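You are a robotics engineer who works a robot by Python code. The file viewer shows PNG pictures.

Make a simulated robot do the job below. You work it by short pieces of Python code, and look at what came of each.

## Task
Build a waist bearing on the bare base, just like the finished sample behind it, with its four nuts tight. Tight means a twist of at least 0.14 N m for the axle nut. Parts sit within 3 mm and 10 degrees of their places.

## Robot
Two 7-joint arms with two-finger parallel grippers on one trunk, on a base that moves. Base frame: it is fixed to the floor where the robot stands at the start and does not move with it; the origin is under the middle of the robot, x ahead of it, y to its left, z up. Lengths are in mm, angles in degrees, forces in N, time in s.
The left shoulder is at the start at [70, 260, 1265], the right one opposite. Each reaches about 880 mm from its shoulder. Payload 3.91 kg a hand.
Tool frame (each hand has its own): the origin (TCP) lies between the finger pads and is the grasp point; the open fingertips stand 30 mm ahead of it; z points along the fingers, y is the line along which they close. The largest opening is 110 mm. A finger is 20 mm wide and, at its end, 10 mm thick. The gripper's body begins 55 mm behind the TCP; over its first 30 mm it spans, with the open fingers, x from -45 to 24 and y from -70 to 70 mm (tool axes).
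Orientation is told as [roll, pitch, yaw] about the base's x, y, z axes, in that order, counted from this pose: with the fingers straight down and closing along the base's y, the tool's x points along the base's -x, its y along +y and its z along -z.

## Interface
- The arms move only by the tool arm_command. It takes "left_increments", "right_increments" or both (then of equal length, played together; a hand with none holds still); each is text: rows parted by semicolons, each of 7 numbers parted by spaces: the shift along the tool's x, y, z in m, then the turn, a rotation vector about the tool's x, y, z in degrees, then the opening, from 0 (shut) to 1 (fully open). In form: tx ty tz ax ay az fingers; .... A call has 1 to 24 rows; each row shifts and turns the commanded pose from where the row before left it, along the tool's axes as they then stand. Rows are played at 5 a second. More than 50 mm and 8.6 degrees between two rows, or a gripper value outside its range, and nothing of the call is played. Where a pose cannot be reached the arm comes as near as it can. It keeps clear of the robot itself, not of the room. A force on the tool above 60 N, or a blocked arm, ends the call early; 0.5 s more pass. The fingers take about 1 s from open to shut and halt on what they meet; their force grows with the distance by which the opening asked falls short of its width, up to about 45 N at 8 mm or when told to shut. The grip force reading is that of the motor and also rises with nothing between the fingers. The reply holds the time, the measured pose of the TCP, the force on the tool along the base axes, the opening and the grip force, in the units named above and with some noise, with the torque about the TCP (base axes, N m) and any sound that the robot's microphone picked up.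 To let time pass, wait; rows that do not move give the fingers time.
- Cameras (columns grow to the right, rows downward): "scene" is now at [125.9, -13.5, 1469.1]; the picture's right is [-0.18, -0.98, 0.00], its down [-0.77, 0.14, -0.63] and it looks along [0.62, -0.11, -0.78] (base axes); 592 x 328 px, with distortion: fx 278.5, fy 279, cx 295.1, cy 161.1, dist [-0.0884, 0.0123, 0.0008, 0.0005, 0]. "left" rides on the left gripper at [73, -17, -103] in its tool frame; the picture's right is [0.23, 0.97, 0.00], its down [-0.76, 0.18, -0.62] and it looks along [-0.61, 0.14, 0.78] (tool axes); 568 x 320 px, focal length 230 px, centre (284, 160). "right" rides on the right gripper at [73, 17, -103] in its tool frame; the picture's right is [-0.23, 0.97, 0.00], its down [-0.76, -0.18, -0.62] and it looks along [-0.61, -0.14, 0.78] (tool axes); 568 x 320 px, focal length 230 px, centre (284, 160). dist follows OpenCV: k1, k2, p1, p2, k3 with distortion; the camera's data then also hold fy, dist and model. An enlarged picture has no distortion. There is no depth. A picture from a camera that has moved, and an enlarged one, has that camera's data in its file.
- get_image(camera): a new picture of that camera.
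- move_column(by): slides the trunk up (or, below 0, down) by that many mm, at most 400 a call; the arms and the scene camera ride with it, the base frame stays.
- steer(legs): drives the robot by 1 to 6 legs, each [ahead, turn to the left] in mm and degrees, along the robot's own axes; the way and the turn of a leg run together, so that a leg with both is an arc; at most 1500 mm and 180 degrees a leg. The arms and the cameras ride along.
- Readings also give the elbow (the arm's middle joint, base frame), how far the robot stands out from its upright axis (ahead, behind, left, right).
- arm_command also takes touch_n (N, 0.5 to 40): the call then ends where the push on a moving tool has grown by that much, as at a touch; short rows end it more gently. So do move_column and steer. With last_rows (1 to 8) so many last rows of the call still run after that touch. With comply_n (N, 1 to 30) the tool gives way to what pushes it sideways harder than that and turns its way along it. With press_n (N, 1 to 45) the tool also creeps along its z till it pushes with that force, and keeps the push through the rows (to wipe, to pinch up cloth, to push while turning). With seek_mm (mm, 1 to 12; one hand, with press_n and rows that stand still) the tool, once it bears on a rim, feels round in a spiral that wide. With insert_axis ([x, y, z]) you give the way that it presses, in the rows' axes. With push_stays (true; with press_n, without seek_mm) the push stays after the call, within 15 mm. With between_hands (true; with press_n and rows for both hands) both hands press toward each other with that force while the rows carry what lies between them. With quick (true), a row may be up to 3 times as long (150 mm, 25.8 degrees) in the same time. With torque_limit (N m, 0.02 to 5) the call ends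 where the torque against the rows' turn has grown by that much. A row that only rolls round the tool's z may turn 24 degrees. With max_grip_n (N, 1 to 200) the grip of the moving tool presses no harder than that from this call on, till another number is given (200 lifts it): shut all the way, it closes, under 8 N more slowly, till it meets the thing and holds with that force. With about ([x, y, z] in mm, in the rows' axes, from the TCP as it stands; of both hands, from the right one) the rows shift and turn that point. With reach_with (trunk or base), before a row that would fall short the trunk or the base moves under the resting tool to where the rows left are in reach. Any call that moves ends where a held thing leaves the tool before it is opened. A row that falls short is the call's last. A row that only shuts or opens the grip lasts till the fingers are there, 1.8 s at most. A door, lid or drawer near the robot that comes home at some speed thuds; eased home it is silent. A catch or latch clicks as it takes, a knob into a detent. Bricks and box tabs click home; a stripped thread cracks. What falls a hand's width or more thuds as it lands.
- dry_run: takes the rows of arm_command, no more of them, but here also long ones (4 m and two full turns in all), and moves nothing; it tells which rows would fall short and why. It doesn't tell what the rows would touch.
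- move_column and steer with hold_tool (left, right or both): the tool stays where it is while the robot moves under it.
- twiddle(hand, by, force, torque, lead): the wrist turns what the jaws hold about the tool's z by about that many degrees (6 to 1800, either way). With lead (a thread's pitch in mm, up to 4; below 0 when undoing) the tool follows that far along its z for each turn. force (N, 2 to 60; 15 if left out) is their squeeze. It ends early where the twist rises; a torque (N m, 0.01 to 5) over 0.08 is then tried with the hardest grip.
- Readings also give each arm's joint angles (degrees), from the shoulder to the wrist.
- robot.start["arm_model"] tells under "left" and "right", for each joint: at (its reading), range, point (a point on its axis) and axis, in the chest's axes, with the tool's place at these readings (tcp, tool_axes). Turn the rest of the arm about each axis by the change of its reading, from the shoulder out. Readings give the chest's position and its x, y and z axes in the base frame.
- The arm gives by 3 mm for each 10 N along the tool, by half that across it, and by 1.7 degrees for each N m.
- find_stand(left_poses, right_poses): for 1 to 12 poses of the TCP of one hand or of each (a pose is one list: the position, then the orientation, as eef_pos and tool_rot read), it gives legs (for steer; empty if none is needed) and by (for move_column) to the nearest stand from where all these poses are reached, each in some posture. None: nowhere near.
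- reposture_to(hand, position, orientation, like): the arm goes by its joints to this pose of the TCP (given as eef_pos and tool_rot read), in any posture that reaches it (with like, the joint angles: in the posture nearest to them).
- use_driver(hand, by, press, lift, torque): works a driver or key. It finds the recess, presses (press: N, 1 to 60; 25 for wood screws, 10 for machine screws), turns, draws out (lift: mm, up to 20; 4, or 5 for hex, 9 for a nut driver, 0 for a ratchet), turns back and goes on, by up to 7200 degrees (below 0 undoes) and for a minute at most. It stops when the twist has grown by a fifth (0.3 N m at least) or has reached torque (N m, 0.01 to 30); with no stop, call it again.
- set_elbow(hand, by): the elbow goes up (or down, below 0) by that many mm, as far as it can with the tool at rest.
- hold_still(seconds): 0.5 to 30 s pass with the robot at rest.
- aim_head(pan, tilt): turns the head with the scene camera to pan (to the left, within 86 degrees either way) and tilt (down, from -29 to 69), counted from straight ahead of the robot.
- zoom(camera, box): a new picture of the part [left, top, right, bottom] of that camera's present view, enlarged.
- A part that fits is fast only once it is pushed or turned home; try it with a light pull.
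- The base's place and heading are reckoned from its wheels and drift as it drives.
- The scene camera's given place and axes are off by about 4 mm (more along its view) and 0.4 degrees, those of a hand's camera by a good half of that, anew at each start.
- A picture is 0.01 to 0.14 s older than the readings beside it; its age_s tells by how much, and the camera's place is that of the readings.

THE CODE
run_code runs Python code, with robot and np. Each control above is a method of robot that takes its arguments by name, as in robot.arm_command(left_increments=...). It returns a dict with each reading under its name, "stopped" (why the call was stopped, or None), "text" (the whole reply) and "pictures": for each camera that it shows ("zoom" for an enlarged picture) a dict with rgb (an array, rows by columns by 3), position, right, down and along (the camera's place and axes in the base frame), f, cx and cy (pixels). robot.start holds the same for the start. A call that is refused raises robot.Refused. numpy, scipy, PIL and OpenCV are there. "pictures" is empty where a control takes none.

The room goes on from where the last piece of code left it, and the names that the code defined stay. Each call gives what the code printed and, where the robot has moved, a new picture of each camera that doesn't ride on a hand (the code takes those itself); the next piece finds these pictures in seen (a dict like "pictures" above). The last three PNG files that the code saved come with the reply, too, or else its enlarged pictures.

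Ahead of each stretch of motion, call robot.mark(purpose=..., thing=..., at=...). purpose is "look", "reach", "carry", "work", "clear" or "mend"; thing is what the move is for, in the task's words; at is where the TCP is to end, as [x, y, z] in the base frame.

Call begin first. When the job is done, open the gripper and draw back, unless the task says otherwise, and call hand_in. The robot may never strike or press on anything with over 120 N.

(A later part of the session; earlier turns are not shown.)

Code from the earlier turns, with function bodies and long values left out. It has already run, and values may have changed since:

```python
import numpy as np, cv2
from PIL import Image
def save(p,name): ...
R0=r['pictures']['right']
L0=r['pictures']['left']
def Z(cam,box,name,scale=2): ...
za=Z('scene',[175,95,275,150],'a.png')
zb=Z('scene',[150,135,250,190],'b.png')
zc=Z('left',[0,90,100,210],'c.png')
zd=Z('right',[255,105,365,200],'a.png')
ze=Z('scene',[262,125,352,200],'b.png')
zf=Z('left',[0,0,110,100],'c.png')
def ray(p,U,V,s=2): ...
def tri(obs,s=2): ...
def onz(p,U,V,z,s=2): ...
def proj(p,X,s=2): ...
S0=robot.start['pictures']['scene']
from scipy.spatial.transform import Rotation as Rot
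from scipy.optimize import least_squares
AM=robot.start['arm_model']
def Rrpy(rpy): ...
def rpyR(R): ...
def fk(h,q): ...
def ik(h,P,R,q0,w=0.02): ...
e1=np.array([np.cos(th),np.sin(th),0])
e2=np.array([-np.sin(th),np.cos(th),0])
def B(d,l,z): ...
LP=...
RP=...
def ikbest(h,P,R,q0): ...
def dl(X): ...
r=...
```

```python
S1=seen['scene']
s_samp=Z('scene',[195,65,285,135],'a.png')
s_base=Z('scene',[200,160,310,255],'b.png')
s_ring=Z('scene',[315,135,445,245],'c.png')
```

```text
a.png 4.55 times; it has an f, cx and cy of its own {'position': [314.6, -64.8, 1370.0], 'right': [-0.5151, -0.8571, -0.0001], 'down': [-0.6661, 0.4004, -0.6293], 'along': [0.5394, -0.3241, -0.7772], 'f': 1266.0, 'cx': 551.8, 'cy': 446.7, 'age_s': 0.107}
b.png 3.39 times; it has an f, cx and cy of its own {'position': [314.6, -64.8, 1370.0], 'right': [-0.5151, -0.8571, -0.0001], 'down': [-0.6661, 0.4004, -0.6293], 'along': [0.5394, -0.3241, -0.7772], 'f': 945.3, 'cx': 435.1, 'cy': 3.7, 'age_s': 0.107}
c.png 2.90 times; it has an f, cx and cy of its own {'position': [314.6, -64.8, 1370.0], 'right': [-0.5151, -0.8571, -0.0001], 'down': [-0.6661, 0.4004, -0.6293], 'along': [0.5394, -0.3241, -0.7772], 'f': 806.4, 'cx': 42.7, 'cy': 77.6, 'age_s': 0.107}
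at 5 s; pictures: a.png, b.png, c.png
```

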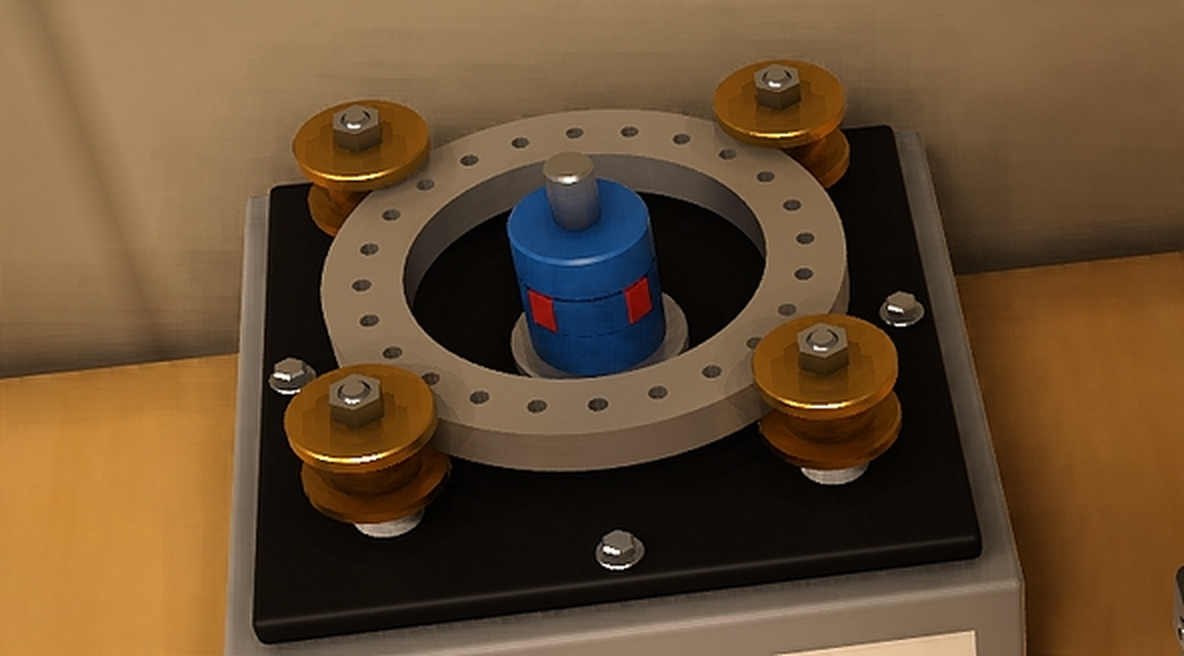

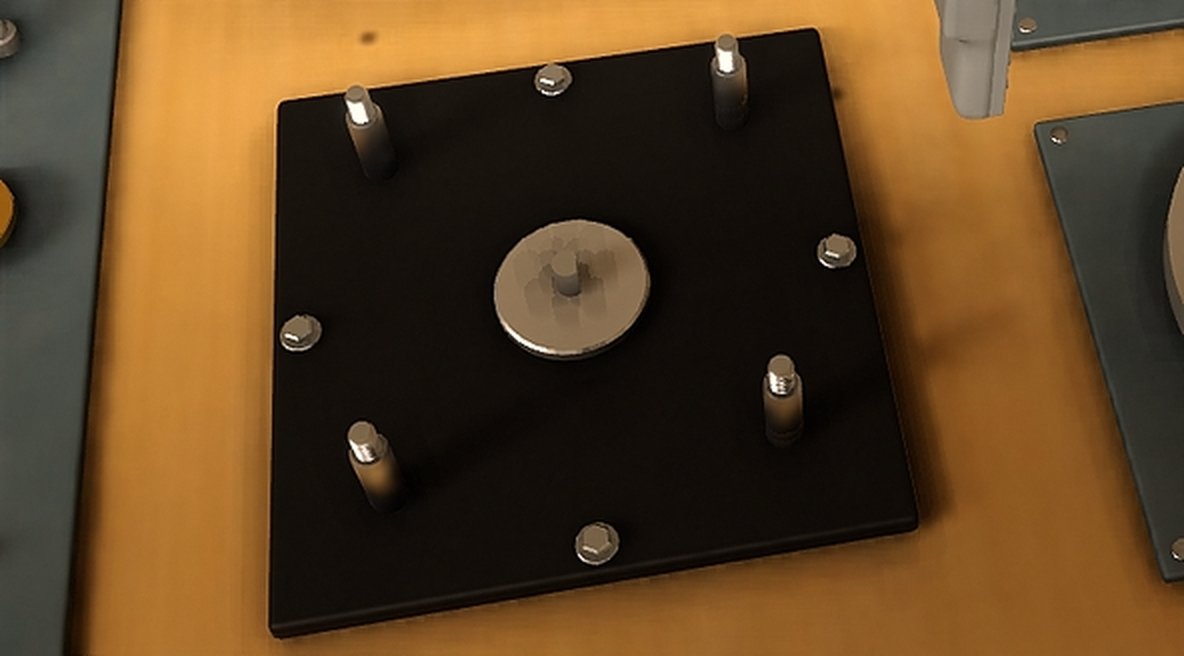

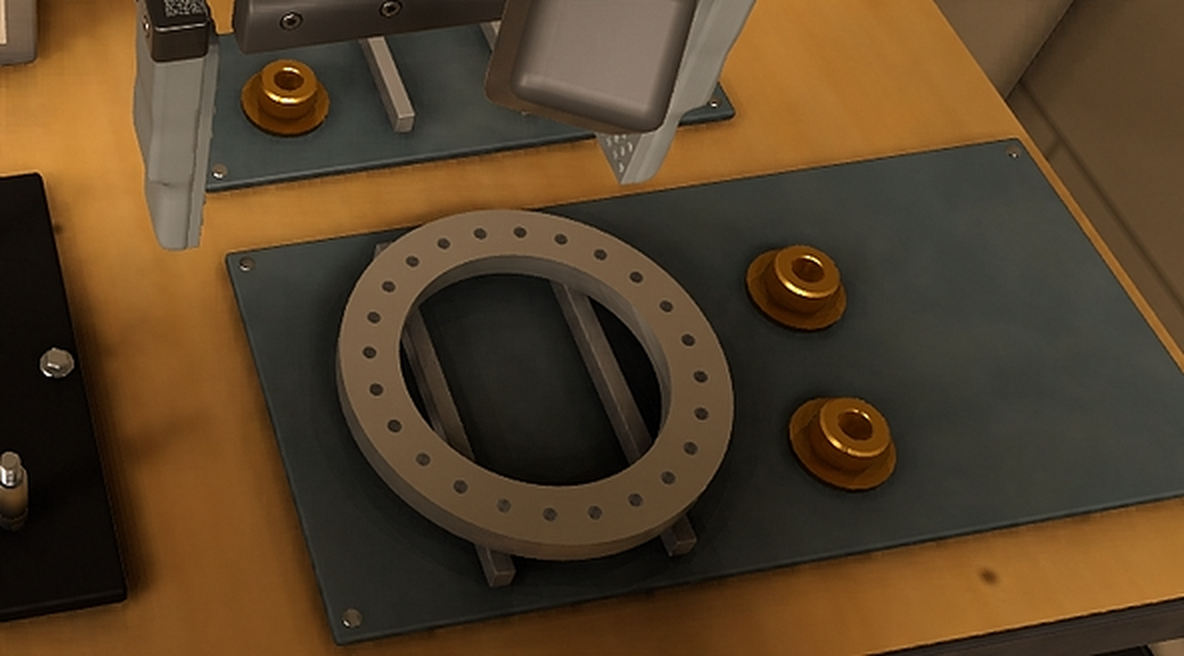

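```python
def G(cam,name,scale=2):
    r=robot.get_image(camera=cam); p=r['pictures'][cam]
    im=Image.fromarray(p['rgb']); im=im.resize((im.width*scale,im.height*scale),Image.LANCZOS); im.save(name)
    print(name,{k:(np.round(v,4).tolist() if isinstance(v,np.ndarray) else v) for k,v in p.items() if k!='rgb'}); print(r['text'])
    return p
R1=G('right','a.png'); L1=G('left','b.png')
```

```text
a.png {'position': [429.8, -220.1, 1172.9], 'right': [0.5572, 0.8304, 0.0011], 'down': [0.6491, -0.4364, 0.6231], 'along': [0.5178, -0.3465, -0.7822], 'f': 229.6, 'cx': 284.0, 'cy': 160.0, 'age_s': 0.114}
taken
b.png {'position': [757.5, 55.4, 1143.2], 'right': [0.1331, 0.9911, -0.0003], 'down': [0.7752, -0.1039, 0.6232], 'along': [0.6176, -0.0832, -0.7821], 'f': 229.6, 'cx': 284.0, 'cy': 160.0, 'age_s': 0.127}
taken
at 5 s; pictures: a.png, b.png
```

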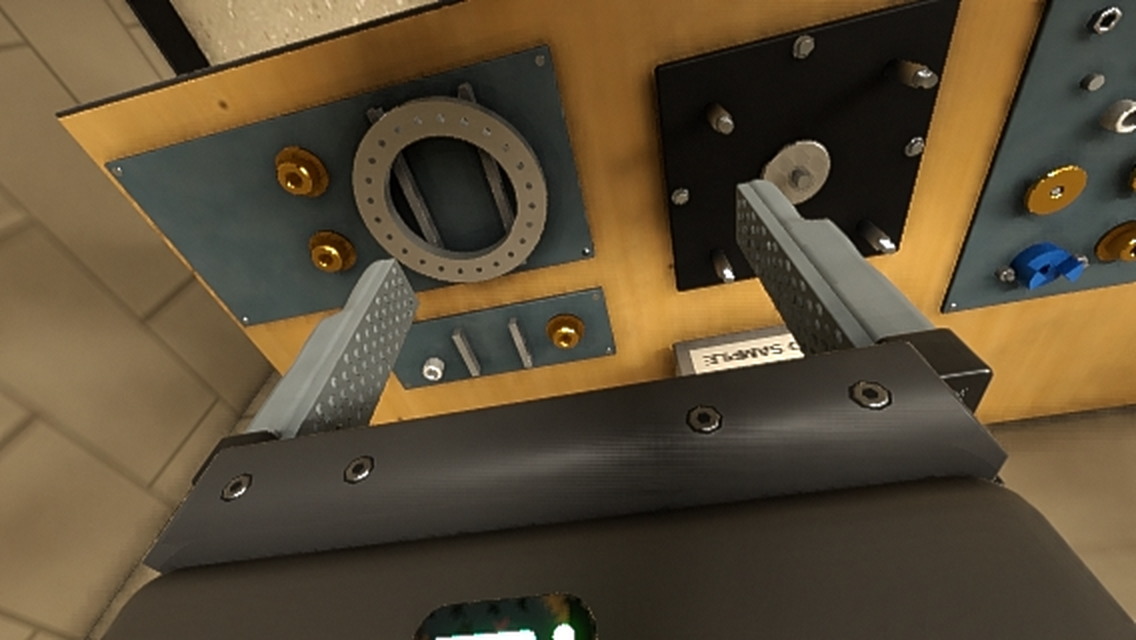

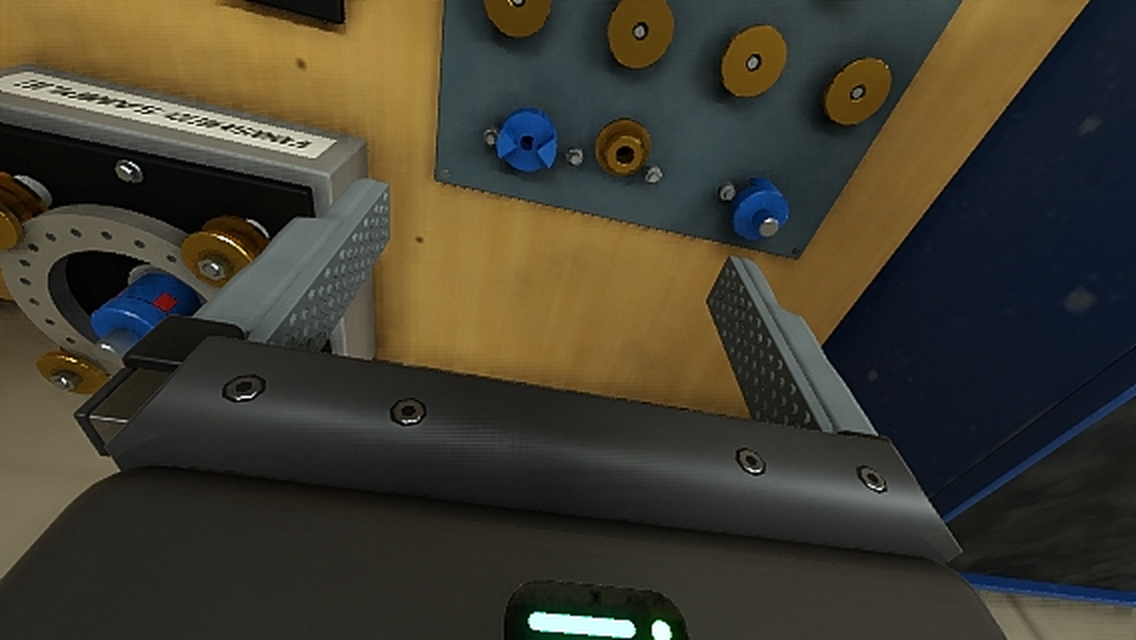

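```python
l_hub=Z('left',[235,45,335,100],'a.png')
l_hubU=Z('left',[330,75,425,130],'b.png')
r_base=Z('right',[325,5,485,150],'c.png')
```

```text
a.png 5.68 times; it has an f, cx and cy of its own {'position': [757.5, 55.4, 1143.2], 'right': [0.1331, 0.9911, -0.0003], 'down': [0.7752, -0.1039, 0.6232], 'along': [0.6176, -0.0832, -0.7821], 'f': 1304.4, 'cx': 278.3, 'cy': 657.0, 'age_s': 0.127}
b.png 5.82 times; it has an f, cx and cy of its own {'position': [757.5, 55.4, 1143.2], 'right': [0.1331, 0.9911, -0.0003], 'down': [0.7752, -0.1039, 0.6232], 'along': [0.6176, -0.0832, -0.7821], 'f': 1336.1, 'cx': -260.0, 'cy': 494.5, 'age_s': 0.127}
c.png 2.21 times; it has an f, cx and cy of its own {'position': [429.8, -220.1, 1172.9], 'right': [0.5572, 0.8304, 0.0011], 'down': [0.6491, -0.4364, 0.6231], 'along': [0.5178, -0.3465, -0.7822], 'f': 506.8, 'cx': 17.0, 'cy': 342.1, 'age_s': 0.114}
at 5 s; pictures: a.png, b.png, c.png
```

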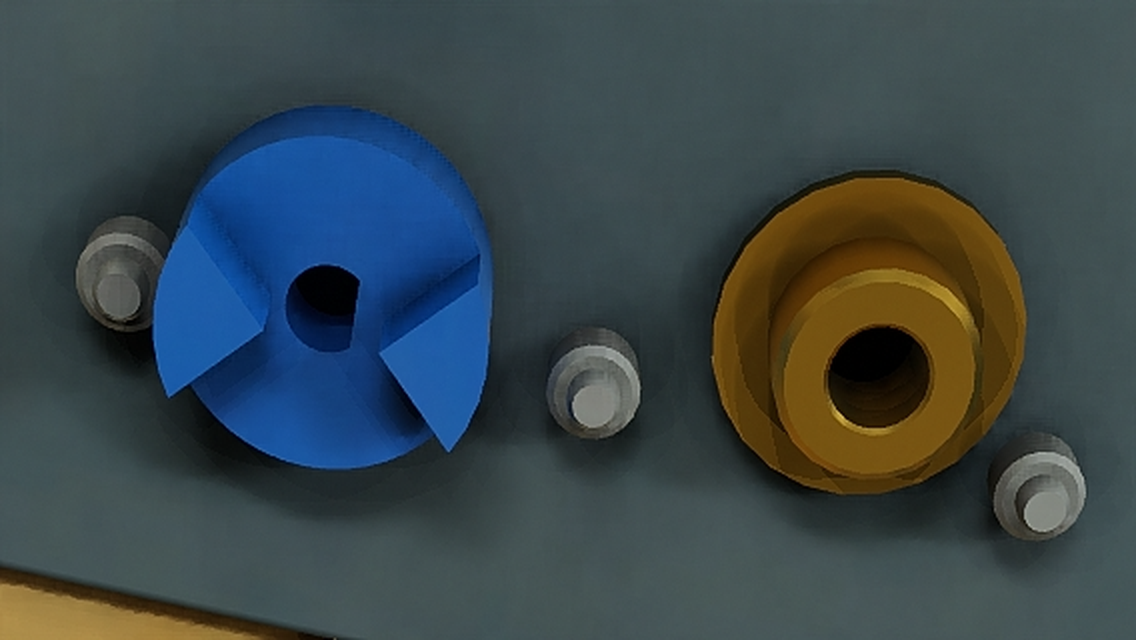

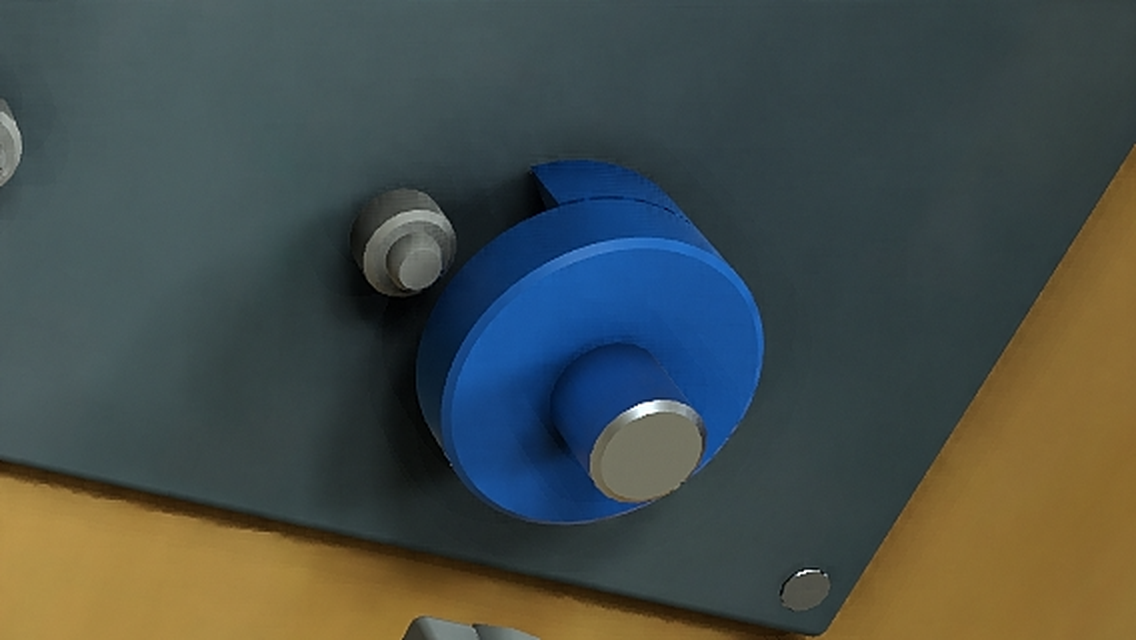

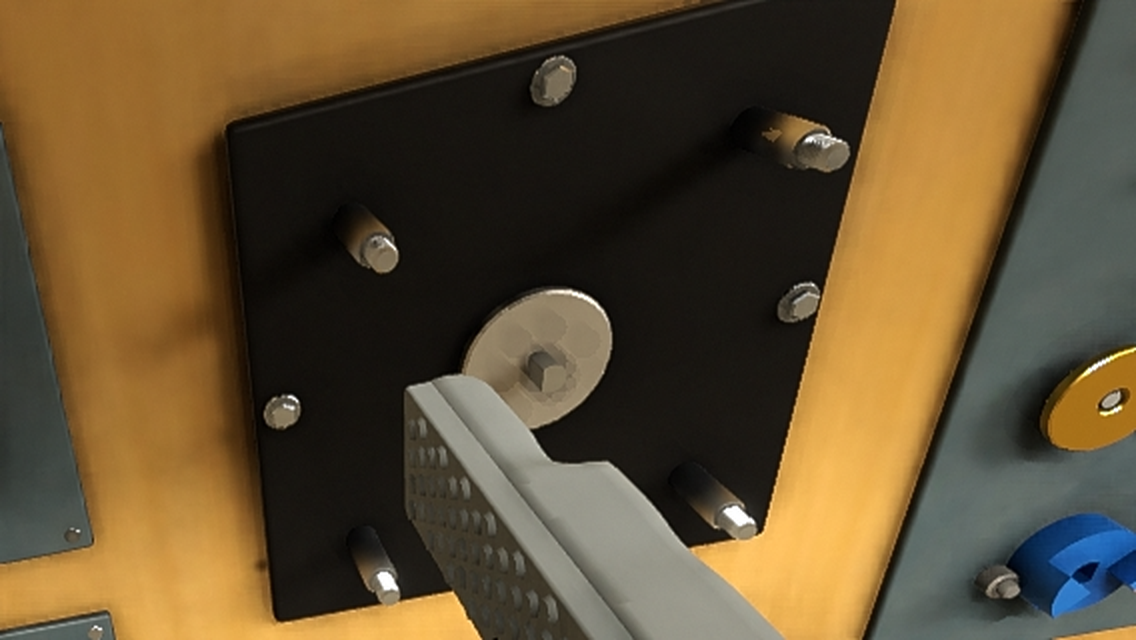

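```python
s_shaft=Z('scene',[225,185,280,220],'a.png')
s_trayB=Z('scene',[55,150,190,222],'b.png')
s_trayF=Z('scene',[25,205,190,295],'c.png')
```

```text
a.png 9.26 times; it has an f, cx and cy of its own {'position': [314.6, -64.8, 1370.0], 'right': [-0.5151, -0.8571, -0.0001], 'down': [-0.6661, 0.4004, -0.6293], 'along': [0.5394, -0.3241, -0.7772], 'f': 2578.8, 'cx': 693.8, 'cy': -220.9, 'age_s': 0.107}
b.png 3.89 times; it has an f, cx and cy of its own {'position': [314.6, -64.8, 1370.0], 'right': [-0.5151, -0.8571, -0.0001], 'down': [-0.6661, 0.4004, -0.6293], 'along': [0.5394, -0.3241, -0.7772], 'f': 1083.7, 'cx': 1006.3, 'cy': 60.5, 'age_s': 0.107}
c.png 3.04 times; it has an f, cx and cy of its own {'position': [314.6, -64.8, 1370.0], 'right': [-0.5151, -0.8571, -0.0001], 'down': [-0.6661, 0.4004, -0.6293], 'along': [0.5394, -0.3241, -0.7772], 'f': 847.2, 'cx': 916.5, 'cy': -129.6, 'age_s': 0.107}
at 5 s; pictures: a.png, b.png, c.png
```

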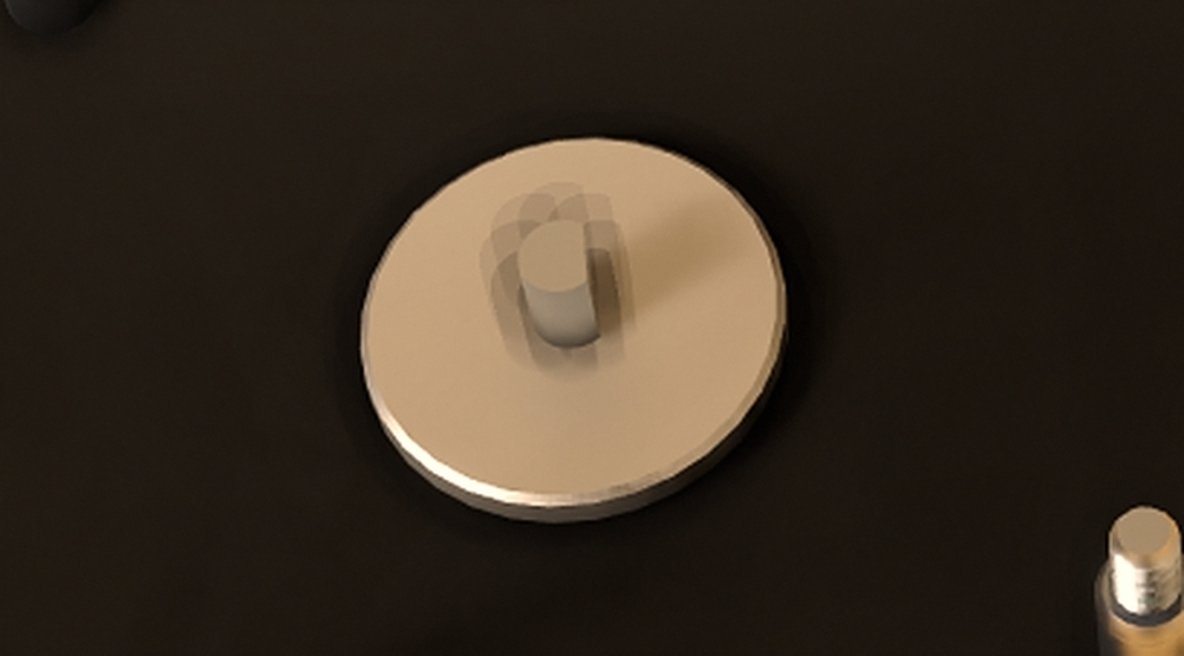

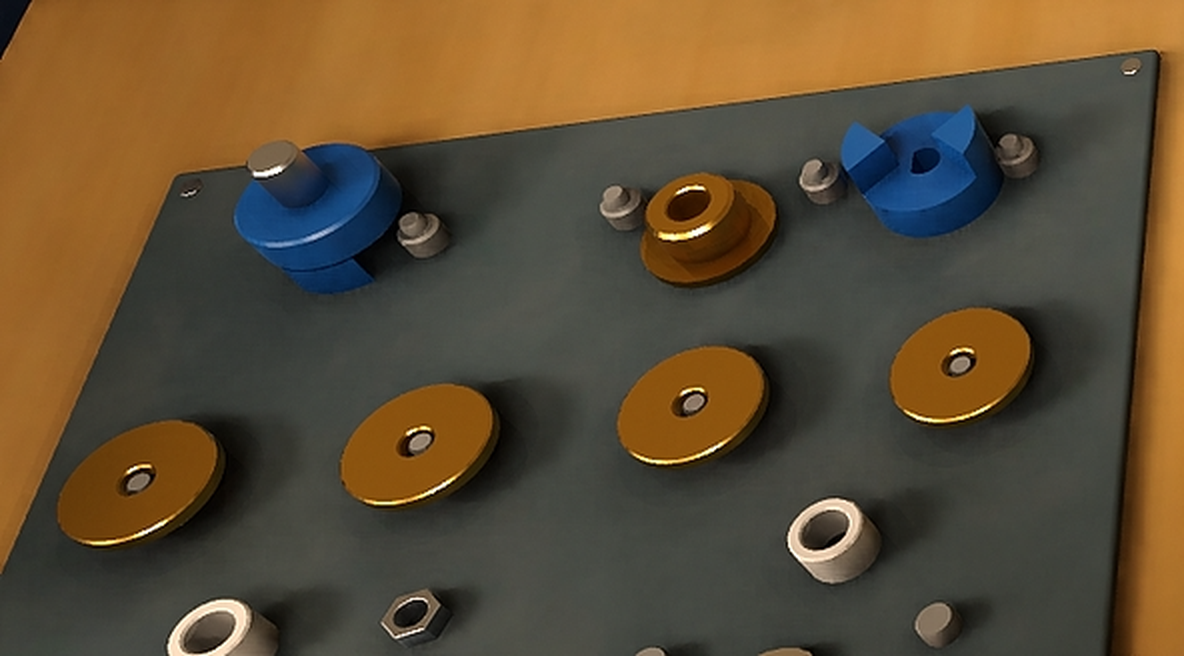

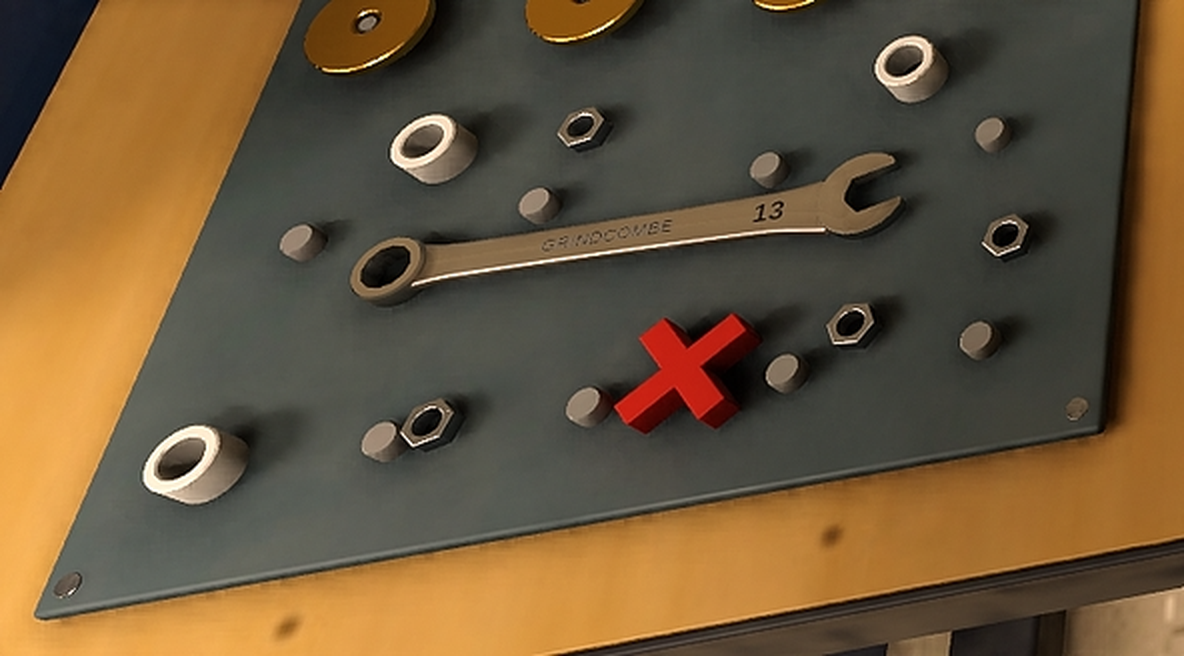

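```python
lf1=Z('left',[150,80,250,136],'a.png')
lf2=Z('left',[320,115,420,171],'b.png')
r=robot.get_image(camera='left'); print(r.keys()); print(r['pictures']['left']['position'])
for i in range(3):
    r=robot.hold_still(seconds=0.5); print(r['left_eef_pos'],r['left_tool_rot'],r['right_eef_pos'],r['right_tool_rot'],r['chest position'])
    print('   ',robot.get_image(camera='left')['pictures']['left']['position'],robot.get_image(camera='right')['pictures']['right']['position'],robot.get_image(camera='scene')['pictures']['scene']['position'])
```

```text
a.png 5.68 times; it has an f, cx and cy of its own {'position': [757.5, 55.4, 1143.2], 'right': [0.1331, 0.9911, -0.0003], 'down': [0.7752, -0.1039, 0.6232], 'along': [0.6176, -0.0832, -0.7821], 'f': 1304.4, 'cx': 761.1, 'cy': 455.4, 'age_s': 0.127}
b.png 5.68 times; it has an f, cx and cy of its own {'position': [757.5, 55.4, 1143.2], 'right': [0.1331, 0.9911, -0.0003], 'down': [0.7752, -0.1039, 0.6232], 'along': [0.6176, -0.0832, -0.7821], 'f': 1304.4, 'cx': -204.5, 'cy': 256.6, 'age_s': 0.127}
dict_keys(['stopped', 'text', 'taken', 'pictures'])
[ 757.5   55.4 1143.2]
[833.1, 44.0, 1041.2] [0.0, 0.0, -20.8] [492.6, -263.1, 1067.6] [0.1, 0.0, -20.8] [203.4, -7.3, 1166.5]
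    [ 757.7   55.4 1142.8] [ 430.2 -220.9 1171.8] [ 314.8  -64.9 1369.9]
[833.6, 46.6, 1040.5] [0.0, 0.0, -20.8] [492.4, -263.5, 1069.2] [0.1, 0.0, -20.8] [203.5, -7.3, 1166.5]
    [ 756.9   54.3 1143.3] [ 430.4 -220.9 1171.6] [ 315.   -64.9 1369.9]
[833.6, 46.5, 1040.4] [0.0, 0.0, -20.8] [492.5, -263.5, 1069.1] [0.1, 0.0, -20.8] [203.6, -7.4, 1166.5]
    [ 756.9   54.3 1143.3] [ 430.5 -220.9 1171.6] [ 315.1  -64.9 1369.9]
at 6 s; pictures: scene, a.png, b.png
```

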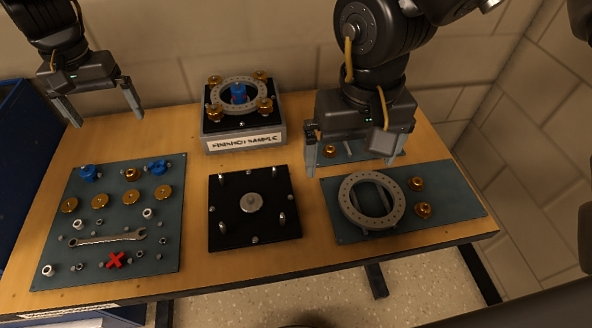

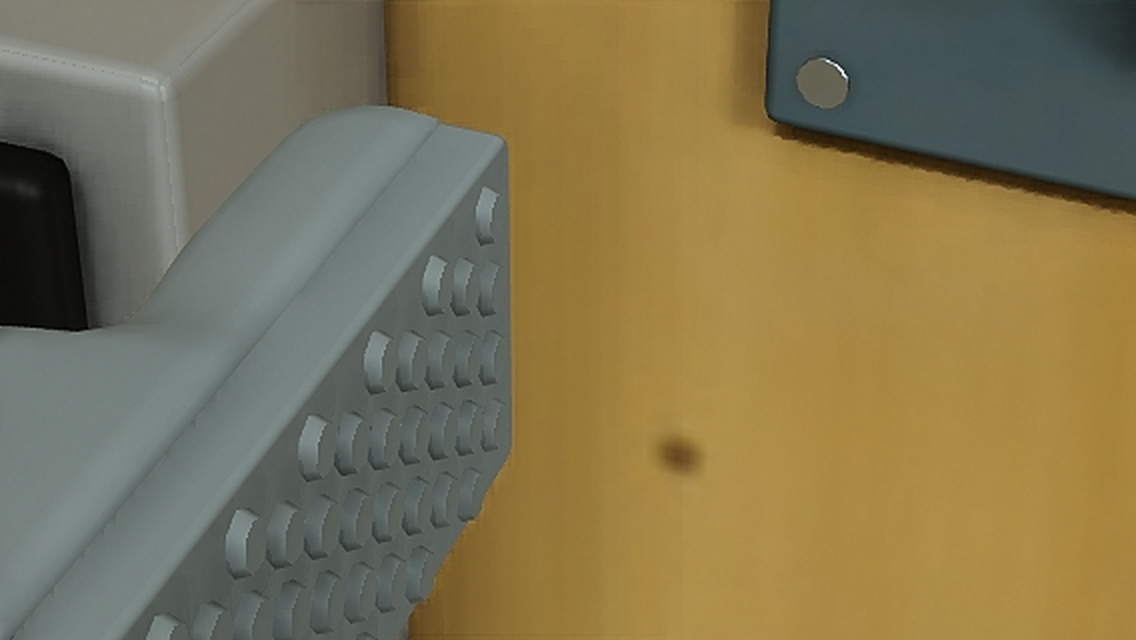

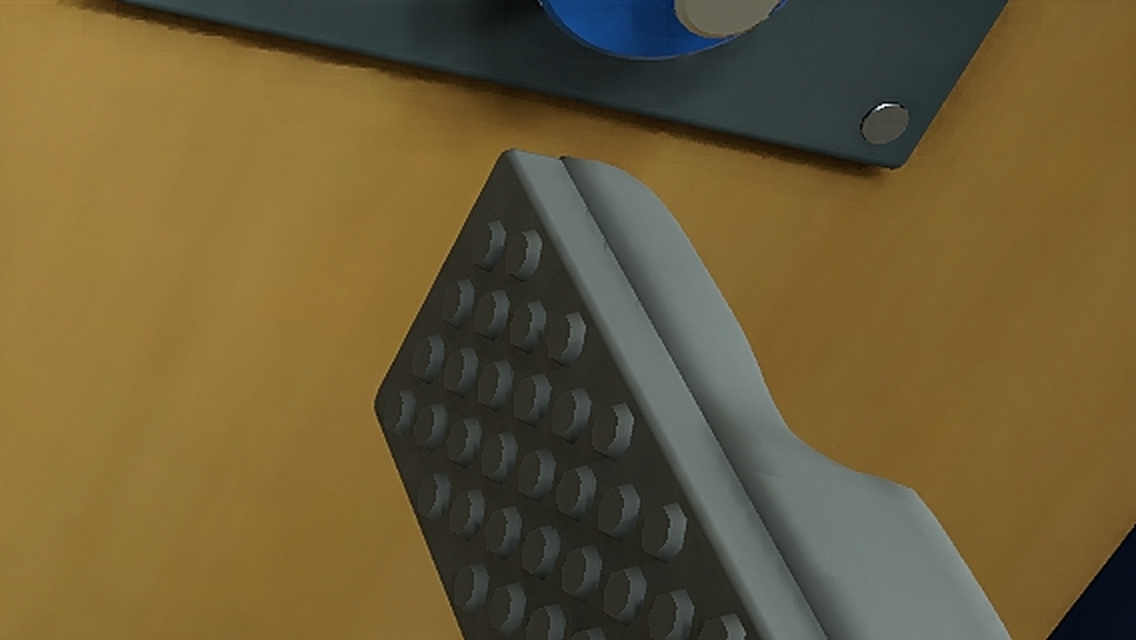

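```python
rf1=Z('right',[148,115,248,171],'a.png')
rf2=Z('right',[318,80,418,136],'b.png')
def tocam(p,R):  # camera axes in tool frame
    return R.T@np.array([p['right'],p['down'],p['along']]).T
print(tocam(L0,Rrpy(robot.start['left_tool_rot'])).T, tocam(lf1,Rrpy([0,0,-20.8])).T)
print(tocam(R0,Rrpy(robot.start['right_tool_rot'])).T, tocam(rf1,Rrpy([0.1,0,-20.8])).T)
```

```text
a.png 5.68 times; it has an f, cx and cy of its own {'position': [430.5, -220.9, 1171.6], 'right': [0.5587, 0.8295, -0.001], 'down': [0.6496, -0.4368, 0.6224], 'along': [0.5158, -0.3483, -0.7828], 'f': 1304.4, 'cx': 772.5, 'cy': 256.6, 'age_s': 0.11}
b.png 5.68 times; it has an f, cx and cy of its own {'position': [430.5, -220.9, 1171.6], 'right': [0.5587, 0.8295, -0.001], 'down': [0.6496, -0.4368, 0.6224], 'along': [0.5158, -0.3483, -0.7828], 'f': 1304.4, 'cx': -193.1, 'cy': 455.4, 'age_s': 0.11}
[[ 0.22799978  0.97370241  0.00149943]
 [-0.76039062  0.17901726 -0.62428851]
 [-0.60805211  0.14119815  0.78124763]] [[ 2.27521213e-01  9.73770465e-01  3.00000000e-04]
 [-7.61572478e-01  1.78150529e-01 -6.23200000e-01]
 [-6.06893237e-01  1.41536564e-01  7.82100000e-01]]
[[-2.25199879e-01  9.74294532e-01 -3.00000000e-04]
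 [-7.62608984e-01 -1.76369266e-01 -6.22400000e-01]
 [-6.06345168e-01 -1.39941942e-01  7.82800000e-01]] [[-0.22772588  0.97383293  0.00269966]
 [-0.76237348 -0.17656781 -0.62270912]
 [-0.60586684 -0.14380164  0.78255021]]
at 6 s; pictures: a.png, b.png
```

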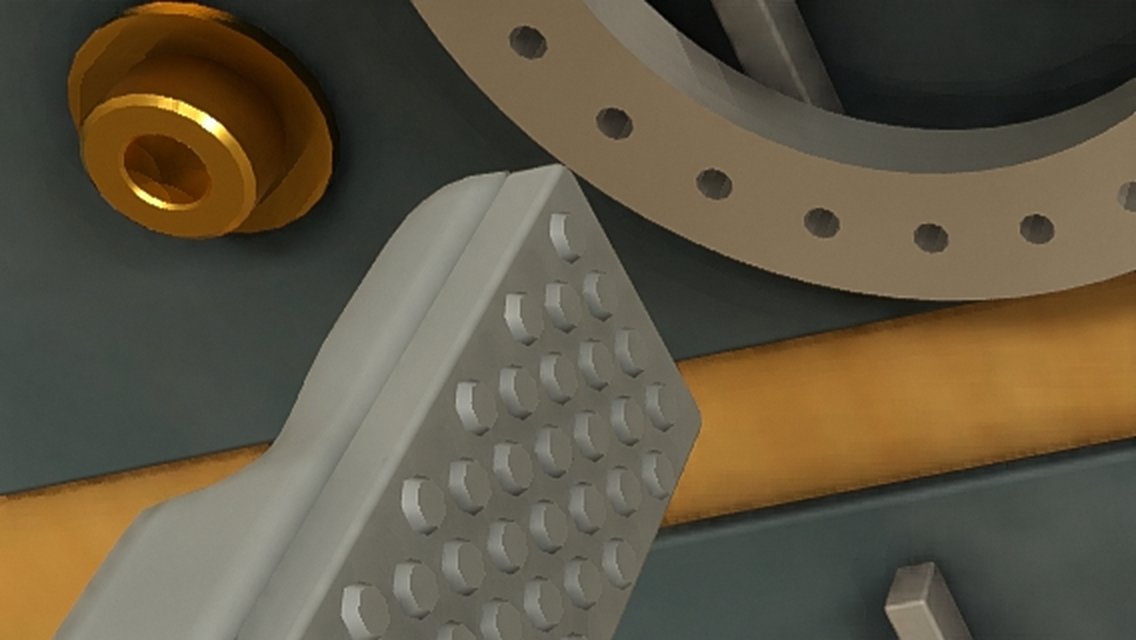

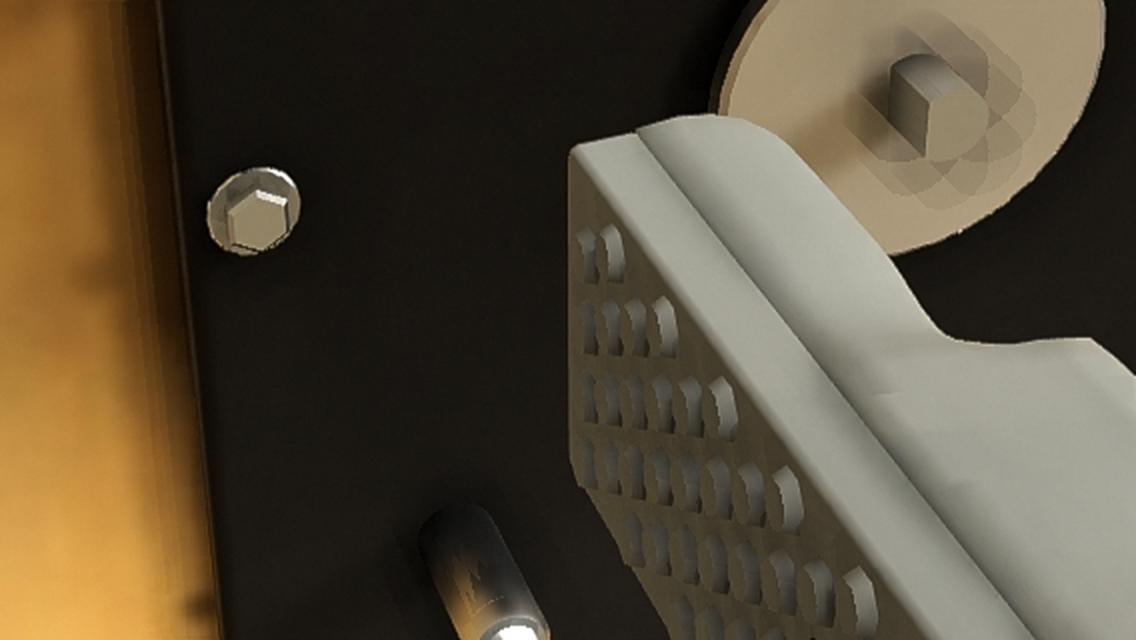

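```python
def nomcam(h):
    s=-1 if h=='left' else 1
    pos=np.array([73.,17*s,-103]); al=np.array([0,0,-9.])-pos; al/=np.linalg.norm(al)
    rt=np.cross([0,0,-1.],al); rt/=np.linalg.norm(rt); 
    if rt[1]<0: rt=-rt
    dn=np.cross(al,rt); return pos,np.array([rt,dn,al]).T
print(nomcam('left'),nomcam('right'))
def pc(p,Xc,s=2): return np.array([Xc[0]/Xc[2]*p['f']+p['cx'],Xc[1]/Xc[2]*p['f']+p['cy']])*s
FOBS={'left':[(lf1,(1,-1),(507,137)),(lf1,(-1,-1),(513,457)),(lf2,(1,1),(508,146)),(lf2,(-1,1),(372,404))],
      'right':[(rf1,(1,-1),(563,161)),(rf1,(-1,-1),(705,421)),(rf2,(1,1),(569,147)),(rf2,(-1,1),(568,468))]}
for h in FOBS:
    pos,Rc=nomcam(h)
    for hg in (55,55.5):
        def f(x):
            Rr=Rot.from_rotvec(x[3:6]).as_matrix()@Rc; e=[]
            for p,(a,b),uv in FOBS[h]:
                e+=list((pc(p,Rr.T@(np.array([a*x[6],b*hg,30])-pos-x[:3]))-uv)/2)
            return np.r_[e,x[:3]/2,x[3:6]/np.radians(.25),(x[6]-10)/.5]
        s=least_squares(f,np.r_[np.zeros(6),10]); print(h,hg,np.round(s.x[:3],2),np.round(np.degrees(s.x[3:6]),2),s.x[6],np.round(s.fun[:8]*2,1))
```

```text
(array([  73.,  -17., -103.]), array([[ 0.22680784, -0.76149283, -0.60719591],
       [ 0.97393953,  0.17733395,  0.14140179],
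       [ 0.        , -0.62344313,  0.7818687 ]])) (array([  73.,   17., -103.]), array([[-0.22680784, -0.76149283, -0.60719591],
       [ 0.97393953, -0.17733395, -0.14140179],
       [ 0.        , -0.62344313,  0.7818687 ]]))
left 55 [1.22 1.58 0.09] [-0.16 -0.03  0.11] 9.695929615764236 [ 1.1  0.2 -1.1 -0.5 -0.7 -0.8  0.8  1.2]
left 55.5 [ 1.88  1.42 -1.11] [-0.16 -0.03  0.11] 9.781731166640135 [ 1.   0.2 -1.1 -0.5 -0.6 -0.8  0.8  1.2]
right 55 [0.58 1.34 1.27] [-0.05 -0.03 -0.08] 9.721991639333105 [ 0.8 -0.6 -0.7  0.6 -1.  -0.   1.1 -0.1]
right 55.5 [1.24 1.52 0.08] [-0.05 -0.02 -0.08] 9.808037913586192 [ 0.7 -0.5 -0.8  0.6 -1.   0.   1.1 -0.1]
at 6 s; pictures: none, as the robot has not moved
```

```python
OBS=[]
def add(view,p,**kw):
    for k,uv in kw.items(): OBS.append((view,p,k,np.array(uv,float)))
VIEWS={}
def view(name,cam,stand,ps,eefs=()):
    # mean of the readings -> nominal camera pose
    P=[np.array(p['position'],float) for p in ps]; Rs=[np.array([p['right'],p['down'],p['along']]).T for p in ps]
    if cam!='scene':
        pos,Rc=nomcam(cam)
        for e,rp in eefs: R=Rrpy(rp); P.append(np.array(e)+R@pos); Rs.append(R@Rc)
    VIEWS[name]=dict(cam=cam,stand=stand,P=np.mean(P,0),R=Rot.from_matrix(np.array(Rs)).mean().as_matrix(),n=len(P))
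st=robot.start
view('S0','scene',0,[za]);view('R0','right',0,[zd],[(st['right_eef_pos'],st['right_tool_rot'])]);view('L0','left',0,[zf],[(st['left_eef_pos'],st['left_tool_rot'])])
view('S1','scene',1,[s_base]);view('R1','right',1,[r_base,rf1],[([492.1,-263.1,1068.0],[.1,0,-20.8]),([492.5,-263.5,1069.1],[.1,0,-20.8])]);view('L1','left',1,[l_hub],[([832.9,43.9,1041.7],[0,0,-20.8]),([833.6,46.5,1040.4],[0,0,-20.8])])
add('R0',zd,FR=(391,251),FL=(765,293),BR=(345,523),BL=(670,554),bF=(586,137),bR=(294,319),bL=(766,372),bB=(490,517),mRBL=(55,359),mSFL=(55,459),mSBL=(54,586),pegA=(1075,360))
add('S0',ze,FL=(377,333),FR=(765,392),BL=(453,61),bL=(342,256),bF=(551,505),bR=(854,333),mLFR=(26,516),mRBL=(1111,302),c4=(75,79))
add('L0',zf,FL=(303,64),BL=(293,522),bL=(536,338),bB=(146,428),mLFR=(955,89),pegB=(1047,267),pegA=(990,510),n4=(991,371))
add('S0',zb,mLFR=(1097,575),pegB=(1008,453),pegA=(1078,229),n4=(1067,353))
add('S0',za,mLBL=(203,112),mLBR=(1109,233),c1=(118,361),c2=(365,397),c3=(616,433),c4=(872,469),p1=(398,192),p2=(585,216),p3=(777,243),p4=(974,269),hU=(303,90),r4=(654,243))
add('L0',zc,c4=(757,124),c2=(1126,304),p2=(982,391),p1=(1104,445))
add('S1',s_base,BL=(357,94),BR=(727,42),FL=(362,432),FR=(781,366),bB=(551,76),bL=(298,329),bR=(836,247),bF=(596,541),mRBL=(1059,135),mSFL=(1027,25))
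add('S1',s_ring,mRBL=(246,263),mRFL=(351,618),mRBR=(1014,154),mSFL=(219,172),r3=(289,77),r1=(808,267),r2=(856,423))
add('S1',s_trayB,mLBL=(190,187),mLBR=(1131,66),c1=(139,482),c2=(420,442),c3=(693,402),c4=(960,363),p1=(412,221),p2=(615,192),p3=(814,167),p4=(1011,141),hU=(273,157),r4=(686,204))
add('S1',s_trayF,mLFR=(1076,407),pegB=(978,337),pegA=(990,130),n4=(1005,234))
add('R1',r_base,FR=(384,257),FL=(838,155),BL=(745,529),BR=(389,595),bF=(556,82),bL=(802,304),bR=(284,413),mRBL=(72,534),mSFL=(95,632),c4=(1112,400),p4=(1007,588))
add('R1',rf2,bR=(258,224)); add('R1',rf1,r1=(167,171))
add('R1',R1,r2=(296,177),r3=(566,335),mRFL=(540,61),mRBR=(246,320),mLBR=(951,305),mSBL=(609,349),n4=(1107,20),pegA=(1095,83))
add('L1',l_hub,p4=(118,296),p3=(593,405),p2=(1044,511),r4=(879,378))
add('L1',l_hubU,p1=(420,266),hU=(648,452),mLBL=(805,590)); add('L1',lf1,mLBR=(822,83))
add('L1',L1,c1=(857,93),c2=(753,63),c3=(640,32))
def Rz(a): return Rot.from_euler('z',a,degrees=True).as_matrix()
PT={}
def BA(verbose=True):
    global CAL,VP,ODO
    names=sorted({o[2] for o in OBS}); vs=list(VIEWS)
    for k in names:
        if k not in PT:
            ob=[(p,*uv) for v,p,n,uv in OBS if n==k]
            PT[k]=tri(ob)[0] if len(ob)>1 else onz(*ob[0],810)
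    cams=['scene','left','right']
    def unpack(x):
        cal={c:x[6*i:6*i+6] for i,c in enumerate(cams)}; odo=x[18:21]; ex=x[21:23]; i0=23
        vp={v:x[i0+6*i:i0+6*i+6] for i,v in enumerate(vs)}; i0+=6*len(vs)
        return cal,odo,ex,vp,{k:x[i0+3*i:i0+3*i+3] for i,k in enumerate(names)}
    def poses(cal,odo,vp):
        out={}
        for v in vs:
            V=VIEWS[v]; R=Rot.from_rotvec(np.radians(vp[v][3:])).as_matrix()@V['R']; P=V['P']+vp[v][:3]
            c=cal[V['cam']]; P=P+R@c[:3]; R=R@Rot.from_rotvec(np.radians(c[3:])).as_matrix()
            if V['stand']==0: Q=Rz(odo[2]); P=Q@P+[odo[0],odo[1],0]; R=Q@R
            out[v]=(P,R)
        return out
    def f(x):
        cal,odo,ex,vp,pt=unpack(x); ps=poses(cal,odo,vp); e=[]
        for v,p,k,uv in OBS:
            P,R=ps[v]; e.append((pc(p,R.T@(pt[k]-P))-uv)/(1.3 if p['f']>300 else 1.0))
        for h in FOBS:
            pos,Rc=nomcam(h); c=cal[h]; P=pos+Rc@c[:3]; R=Rc@Rot.from_rotvec(np.radians(c[3:])).as_matrix()
            for p,(a,b),uv in FOBS[h]: e.append((pc(p,R.T@(np.array([a*ex[0],b*ex[1],30])-P))-uv)/2)
        e.append((ex-[9.8,55.3])/.4)
        e+= [cal['scene']/[3,3,5,.3,.3,.3],cal['left']/[1.5,1.5,2.5,.18,.18,.18],cal['right']/[1.5,1.5,2.5,.18,.18,.18],odo/[5,5,.5]]
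        for v in vs: e.append(vp[v]/np.r_[[.9/np.sqrt(VIEWS[v]['n'])]*3,[.06]*3])
        e.append(np.array([pt[k][2]-pt['FL'][2] for k in('FR','BL','BR')])/.1)
        ms=[k for k in names if k[0]=='m']; e.append(np.array([pt[k][2]-pt[ms[0]][2] for k in ms[1:]])/.15)
        e.append(np.array([pt[k][2]-pt['bF'][2] for k in('bL','bR','bB')])/.15)
        return np.concatenate(e)
    x0=np.r_[np.zeros(21),9.8,55.3,np.zeros(6*len(vs)),np.concatenate([PT[k] for k in names])]
    s=least_squares(f,x0,loss='soft_l1',f_scale=2)
    cal,odo,ex,vp,pt=unpack(s.x); PT.update({k:v.copy() for k,v in pt.items()}); CAL=cal; VP=poses(cal,odo,vp); ODO=odo
    res=s.fun[:2*len(OBS)].reshape(-1,2)
    if verbose:
        print('rms',np.sqrt((res**2).mean()),'odo',np.round(odo,2),'ex',np.round(ex,2))
        for c in cams: print(c,np.round(cal[c],2))
        for v in vs: print(v,np.round(vp[v],2))
        print([(o[0],o[2],np.round(r,1).tolist()) for o,r in zip(OBS,res) if np.abs(r).max()>2])
    return s
s=BA()
for k,v in PT.items(): print(k,np.round(v,1),dl(v))
```

```text
rms 0.7591336006043196 odo [-0.41 -2.16  0.15] ex [ 9.78 55.34]
scene [-5.85  0.85  3.1  -0.35  0.35 -0.13]
left [ 2.27 -0.96 -1.47 -0.22 -0.09  0.08]
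right [ 0.99 -1.61 -0.51 -0.12  0.15  0.01]
S0 [-0.05  0.39  0.33 -0.01  0.01  0.  ]
R0 [-0.05  0.06 -0.18  0.03  0.01  0.01]
L0 [ 0.07 -0.28  0.38 -0.05 -0.03  0.01]
S1 [ 0.11 -0.05 -0.46  0.    0.   -0.01]
R1 [-0.11  0.01 -0.01 -0.02 -0.01 -0.02]
L1 [ 0.11  0.02 -0.07  0.01 -0.01  0.03]
[('S0', 'pegB', [-1.0, 2.1]), ('L0', 'c2', [0.7, -2.5]), ('R1', 'bR', [-0.4, -3.9]), ('R1', 'r2', [-2.1, 1.6]), ('R1', 'r3', [0.2, 3.8])]
BL [ 725.7 -108.5  852. ] [716.1 160.1 852. ]
BR [ 681.2 -225.7  852. ] [716.8  34.7 852. ]
FL [609.2 -63.7 852. ] [591.3 159.9 852. ]
FR [ 564.4 -181.   852. ] [591.7  34.3 852. ]
bB [ 729.5 -176.6  811. ] [744.1  97.9 811. ]
bF [ 561.4 -112.5  811. ] [564.3  97.1 811. ]
bL [677.8 -60.6 811. ] [654.1 187.5 811. ]
bR [ 614.3 -229.1  811. ] [655.6   7.4 811. ]
c1 [855.  236.2 816.2] [712.7 528.1 816.2]
c2 [827.6 165.7 817.1] [712.5 452.5 817.1]
c3 [801.3  95.8 816.7] [713.  377.8 816.7]
c4 [774.1  25.3 817.7] [713.1 302.2 817.7]
hU [929.2 178.8 847.4] [802.5 501.3 847.4]
mLBL [980.5 222.5 803.6] [834.7 560.6 803.6]
mLBR [875.4 -52.7 803.6] [835.7 266.  803.6]
mLFR [591.7  56.  803.6] [531.9 265.3 803.6]
mRBL [ 616.8 -324.4  803.6] [692.3 -80.6 803.6]
mRBR [ 489.4 -654.9  803.6] [ 692.3 -434.8  803.6]
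mRFL [ 468.4 -267.9  803.6] [533.4 -81.3 803.6]
mSBL [ 734.2 -369.4  803.6] [818.  -80.3 803.6]
mSFL [ 664.6 -342.8  803.6] [743.5 -80.6 803.6]
n4 [658.8  59.4 809.5] [593.3 292.6 809.5]
p1 [915.7 158.5 816.5] [797.3 477.5 816.5]
p2 [894.9 102.5 816.3] [798.  417.8 816.3]
p3 [873.4  46.5 816.4] [798.1 357.7 816.4]
p4 [852.5  -9.9 815.4] [798.9 297.7 815.4]
pegA [700.4  54.2 809.4] [634.  302.7 809.4]
pegB [628.7  76.2 808.5] [559.1 297.4 808.5]
r1 [ 485.1 -507.3  829.2] [ 635.2 -298.7  829.2]
r2 [ 425.1 -469.3  827. ] [ 565.6 -284.8  827. ]
r3 [ 676.4 -386.1  828.4] [ 770.1 -116.7  828.4]
r4 [872.6  81.9 822.5] [784.6 390.6 822.5]
at 6 s; pictures: none, as the robot has not moved
```

```python
from scipy.ndimage import map_coordinates, gaussian_filter
from scipy.optimize import minimize
def withpose(p,P,R):
    q=dict(p); q['position']=np.array(P); q['right'],q['down'],q['along']=R.T; return q
def V(p,v): return withpose(p,*VP[v])
def calp(p,cam):
    R=Rot.from_matrix(np.array([p['right'],p['down'],p['along']]).T).as_matrix(); c=CAL[cam]
    return withpose(p,np.array(p['position'])+R@c[:3],R@Rot.from_rotvec(np.radians(c[3:])).as_matrix())
def toolp(p,h):
    pos,Rc=nomcam(h); c=CAL[h]
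    return withpose(p,pos+Rc@c[:3],Rc@Rot.from_rotvec(np.radians(c[3:])).as_matrix())
def circ(c,r,a0=0,a1=360,n=90):
    a=np.radians(np.linspace(a0,a1,n)); return np.array(c,float)+r*np.c_[np.cos(a),np.sin(a),0*a]
def overlay(p,curves,name,scale=2,crop=None):
    im=np.array(Image.fromarray(p['rgb']).resize((p['rgb'].shape[1]*scale,p['rgb'].shape[0]*scale),Image.LANCZOS))
    cols=[(0,255,0),(255,0,255),(0,255,255),(255,60,60),(255,255,0)]
    for i,cv_ in enumerate(curves):
        uv=np.atleast_2d(proj(p,cv_,scale))-0.5
        for u,v in uv:
            if abs(u)<5000 and abs(v)<5000: cv2.circle(im,(int(round(u*16)),int(round(v*16))),14,cols[i%5],-1,cv2.LINE_AA,4)
    if crop: im=im[crop[1]:crop[3],crop[0]:crop[2]]
    if name: Image.fromarray(im).save(name)
    return im
def c3(p,pts,z,s=2):
    X=np.array([(lambda o,d:o+d*(z-o[2])/d[2])(*ray(p,u,v,s)) for u,v in pts])
    A=np.c_[2*X[:,:2],np.ones(len(X))]; sol=np.linalg.lstsq(A,(X[:,:2]**2).sum(1),rcond=None)[0]
    r=np.sqrt(sol[2]+sol[0]**2+sol[1]**2); return np.round([sol[0],sol[1],z],2),round(r,2),np.round(np.linalg.norm(X[:,:2]-sol[:2],axis=1)-r,2)
r_small=Z('right',[200,150,300,206],'a.png')
r_rol=Z('right',[105,68,205,140],'b.png')
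s_sp3=Z('scene',[110,195,180,235],'c.png')
```

```text
a.png 5.68 times; it has an f, cx and cy of its own {'position': [430.5, -220.9, 1171.6], 'right': [0.5587, 0.8295, -0.001], 'down': [0.6496, -0.4368, 0.6224], 'along': [0.5158, -0.3483, -0.7828], 'f': 1304.4, 'cx': 477.1, 'cy': 57.8, 'age_s': 0.11}
b.png 4.45 times; it has an f, cx and cy of its own {'position': [430.5, -220.9, 1171.6], 'right': [0.5587, 0.8295, -0.001], 'down': [0.6496, -0.4368, 0.6224], 'along': [0.5158, -0.3483, -0.7828], 'f': 1020.6, 'cx': 857.3, 'cy': 408.9, 'age_s': 0.11}
c.png 7.66 times; it has an f, cx and cy of its own {'position': [315.1, -64.9, 1369.9], 'right': [-0.5151, -0.8572, 0.0001], 'down': [-0.6664, 0.4004, -0.629], 'along': [0.5391, -0.324, -0.7774], 'f': 2134.0, 'cx': 1488.2, 'cy': -263.8, 'age_s': 0.103}
at 6 s; pictures: a.png, b.png, c.png
```

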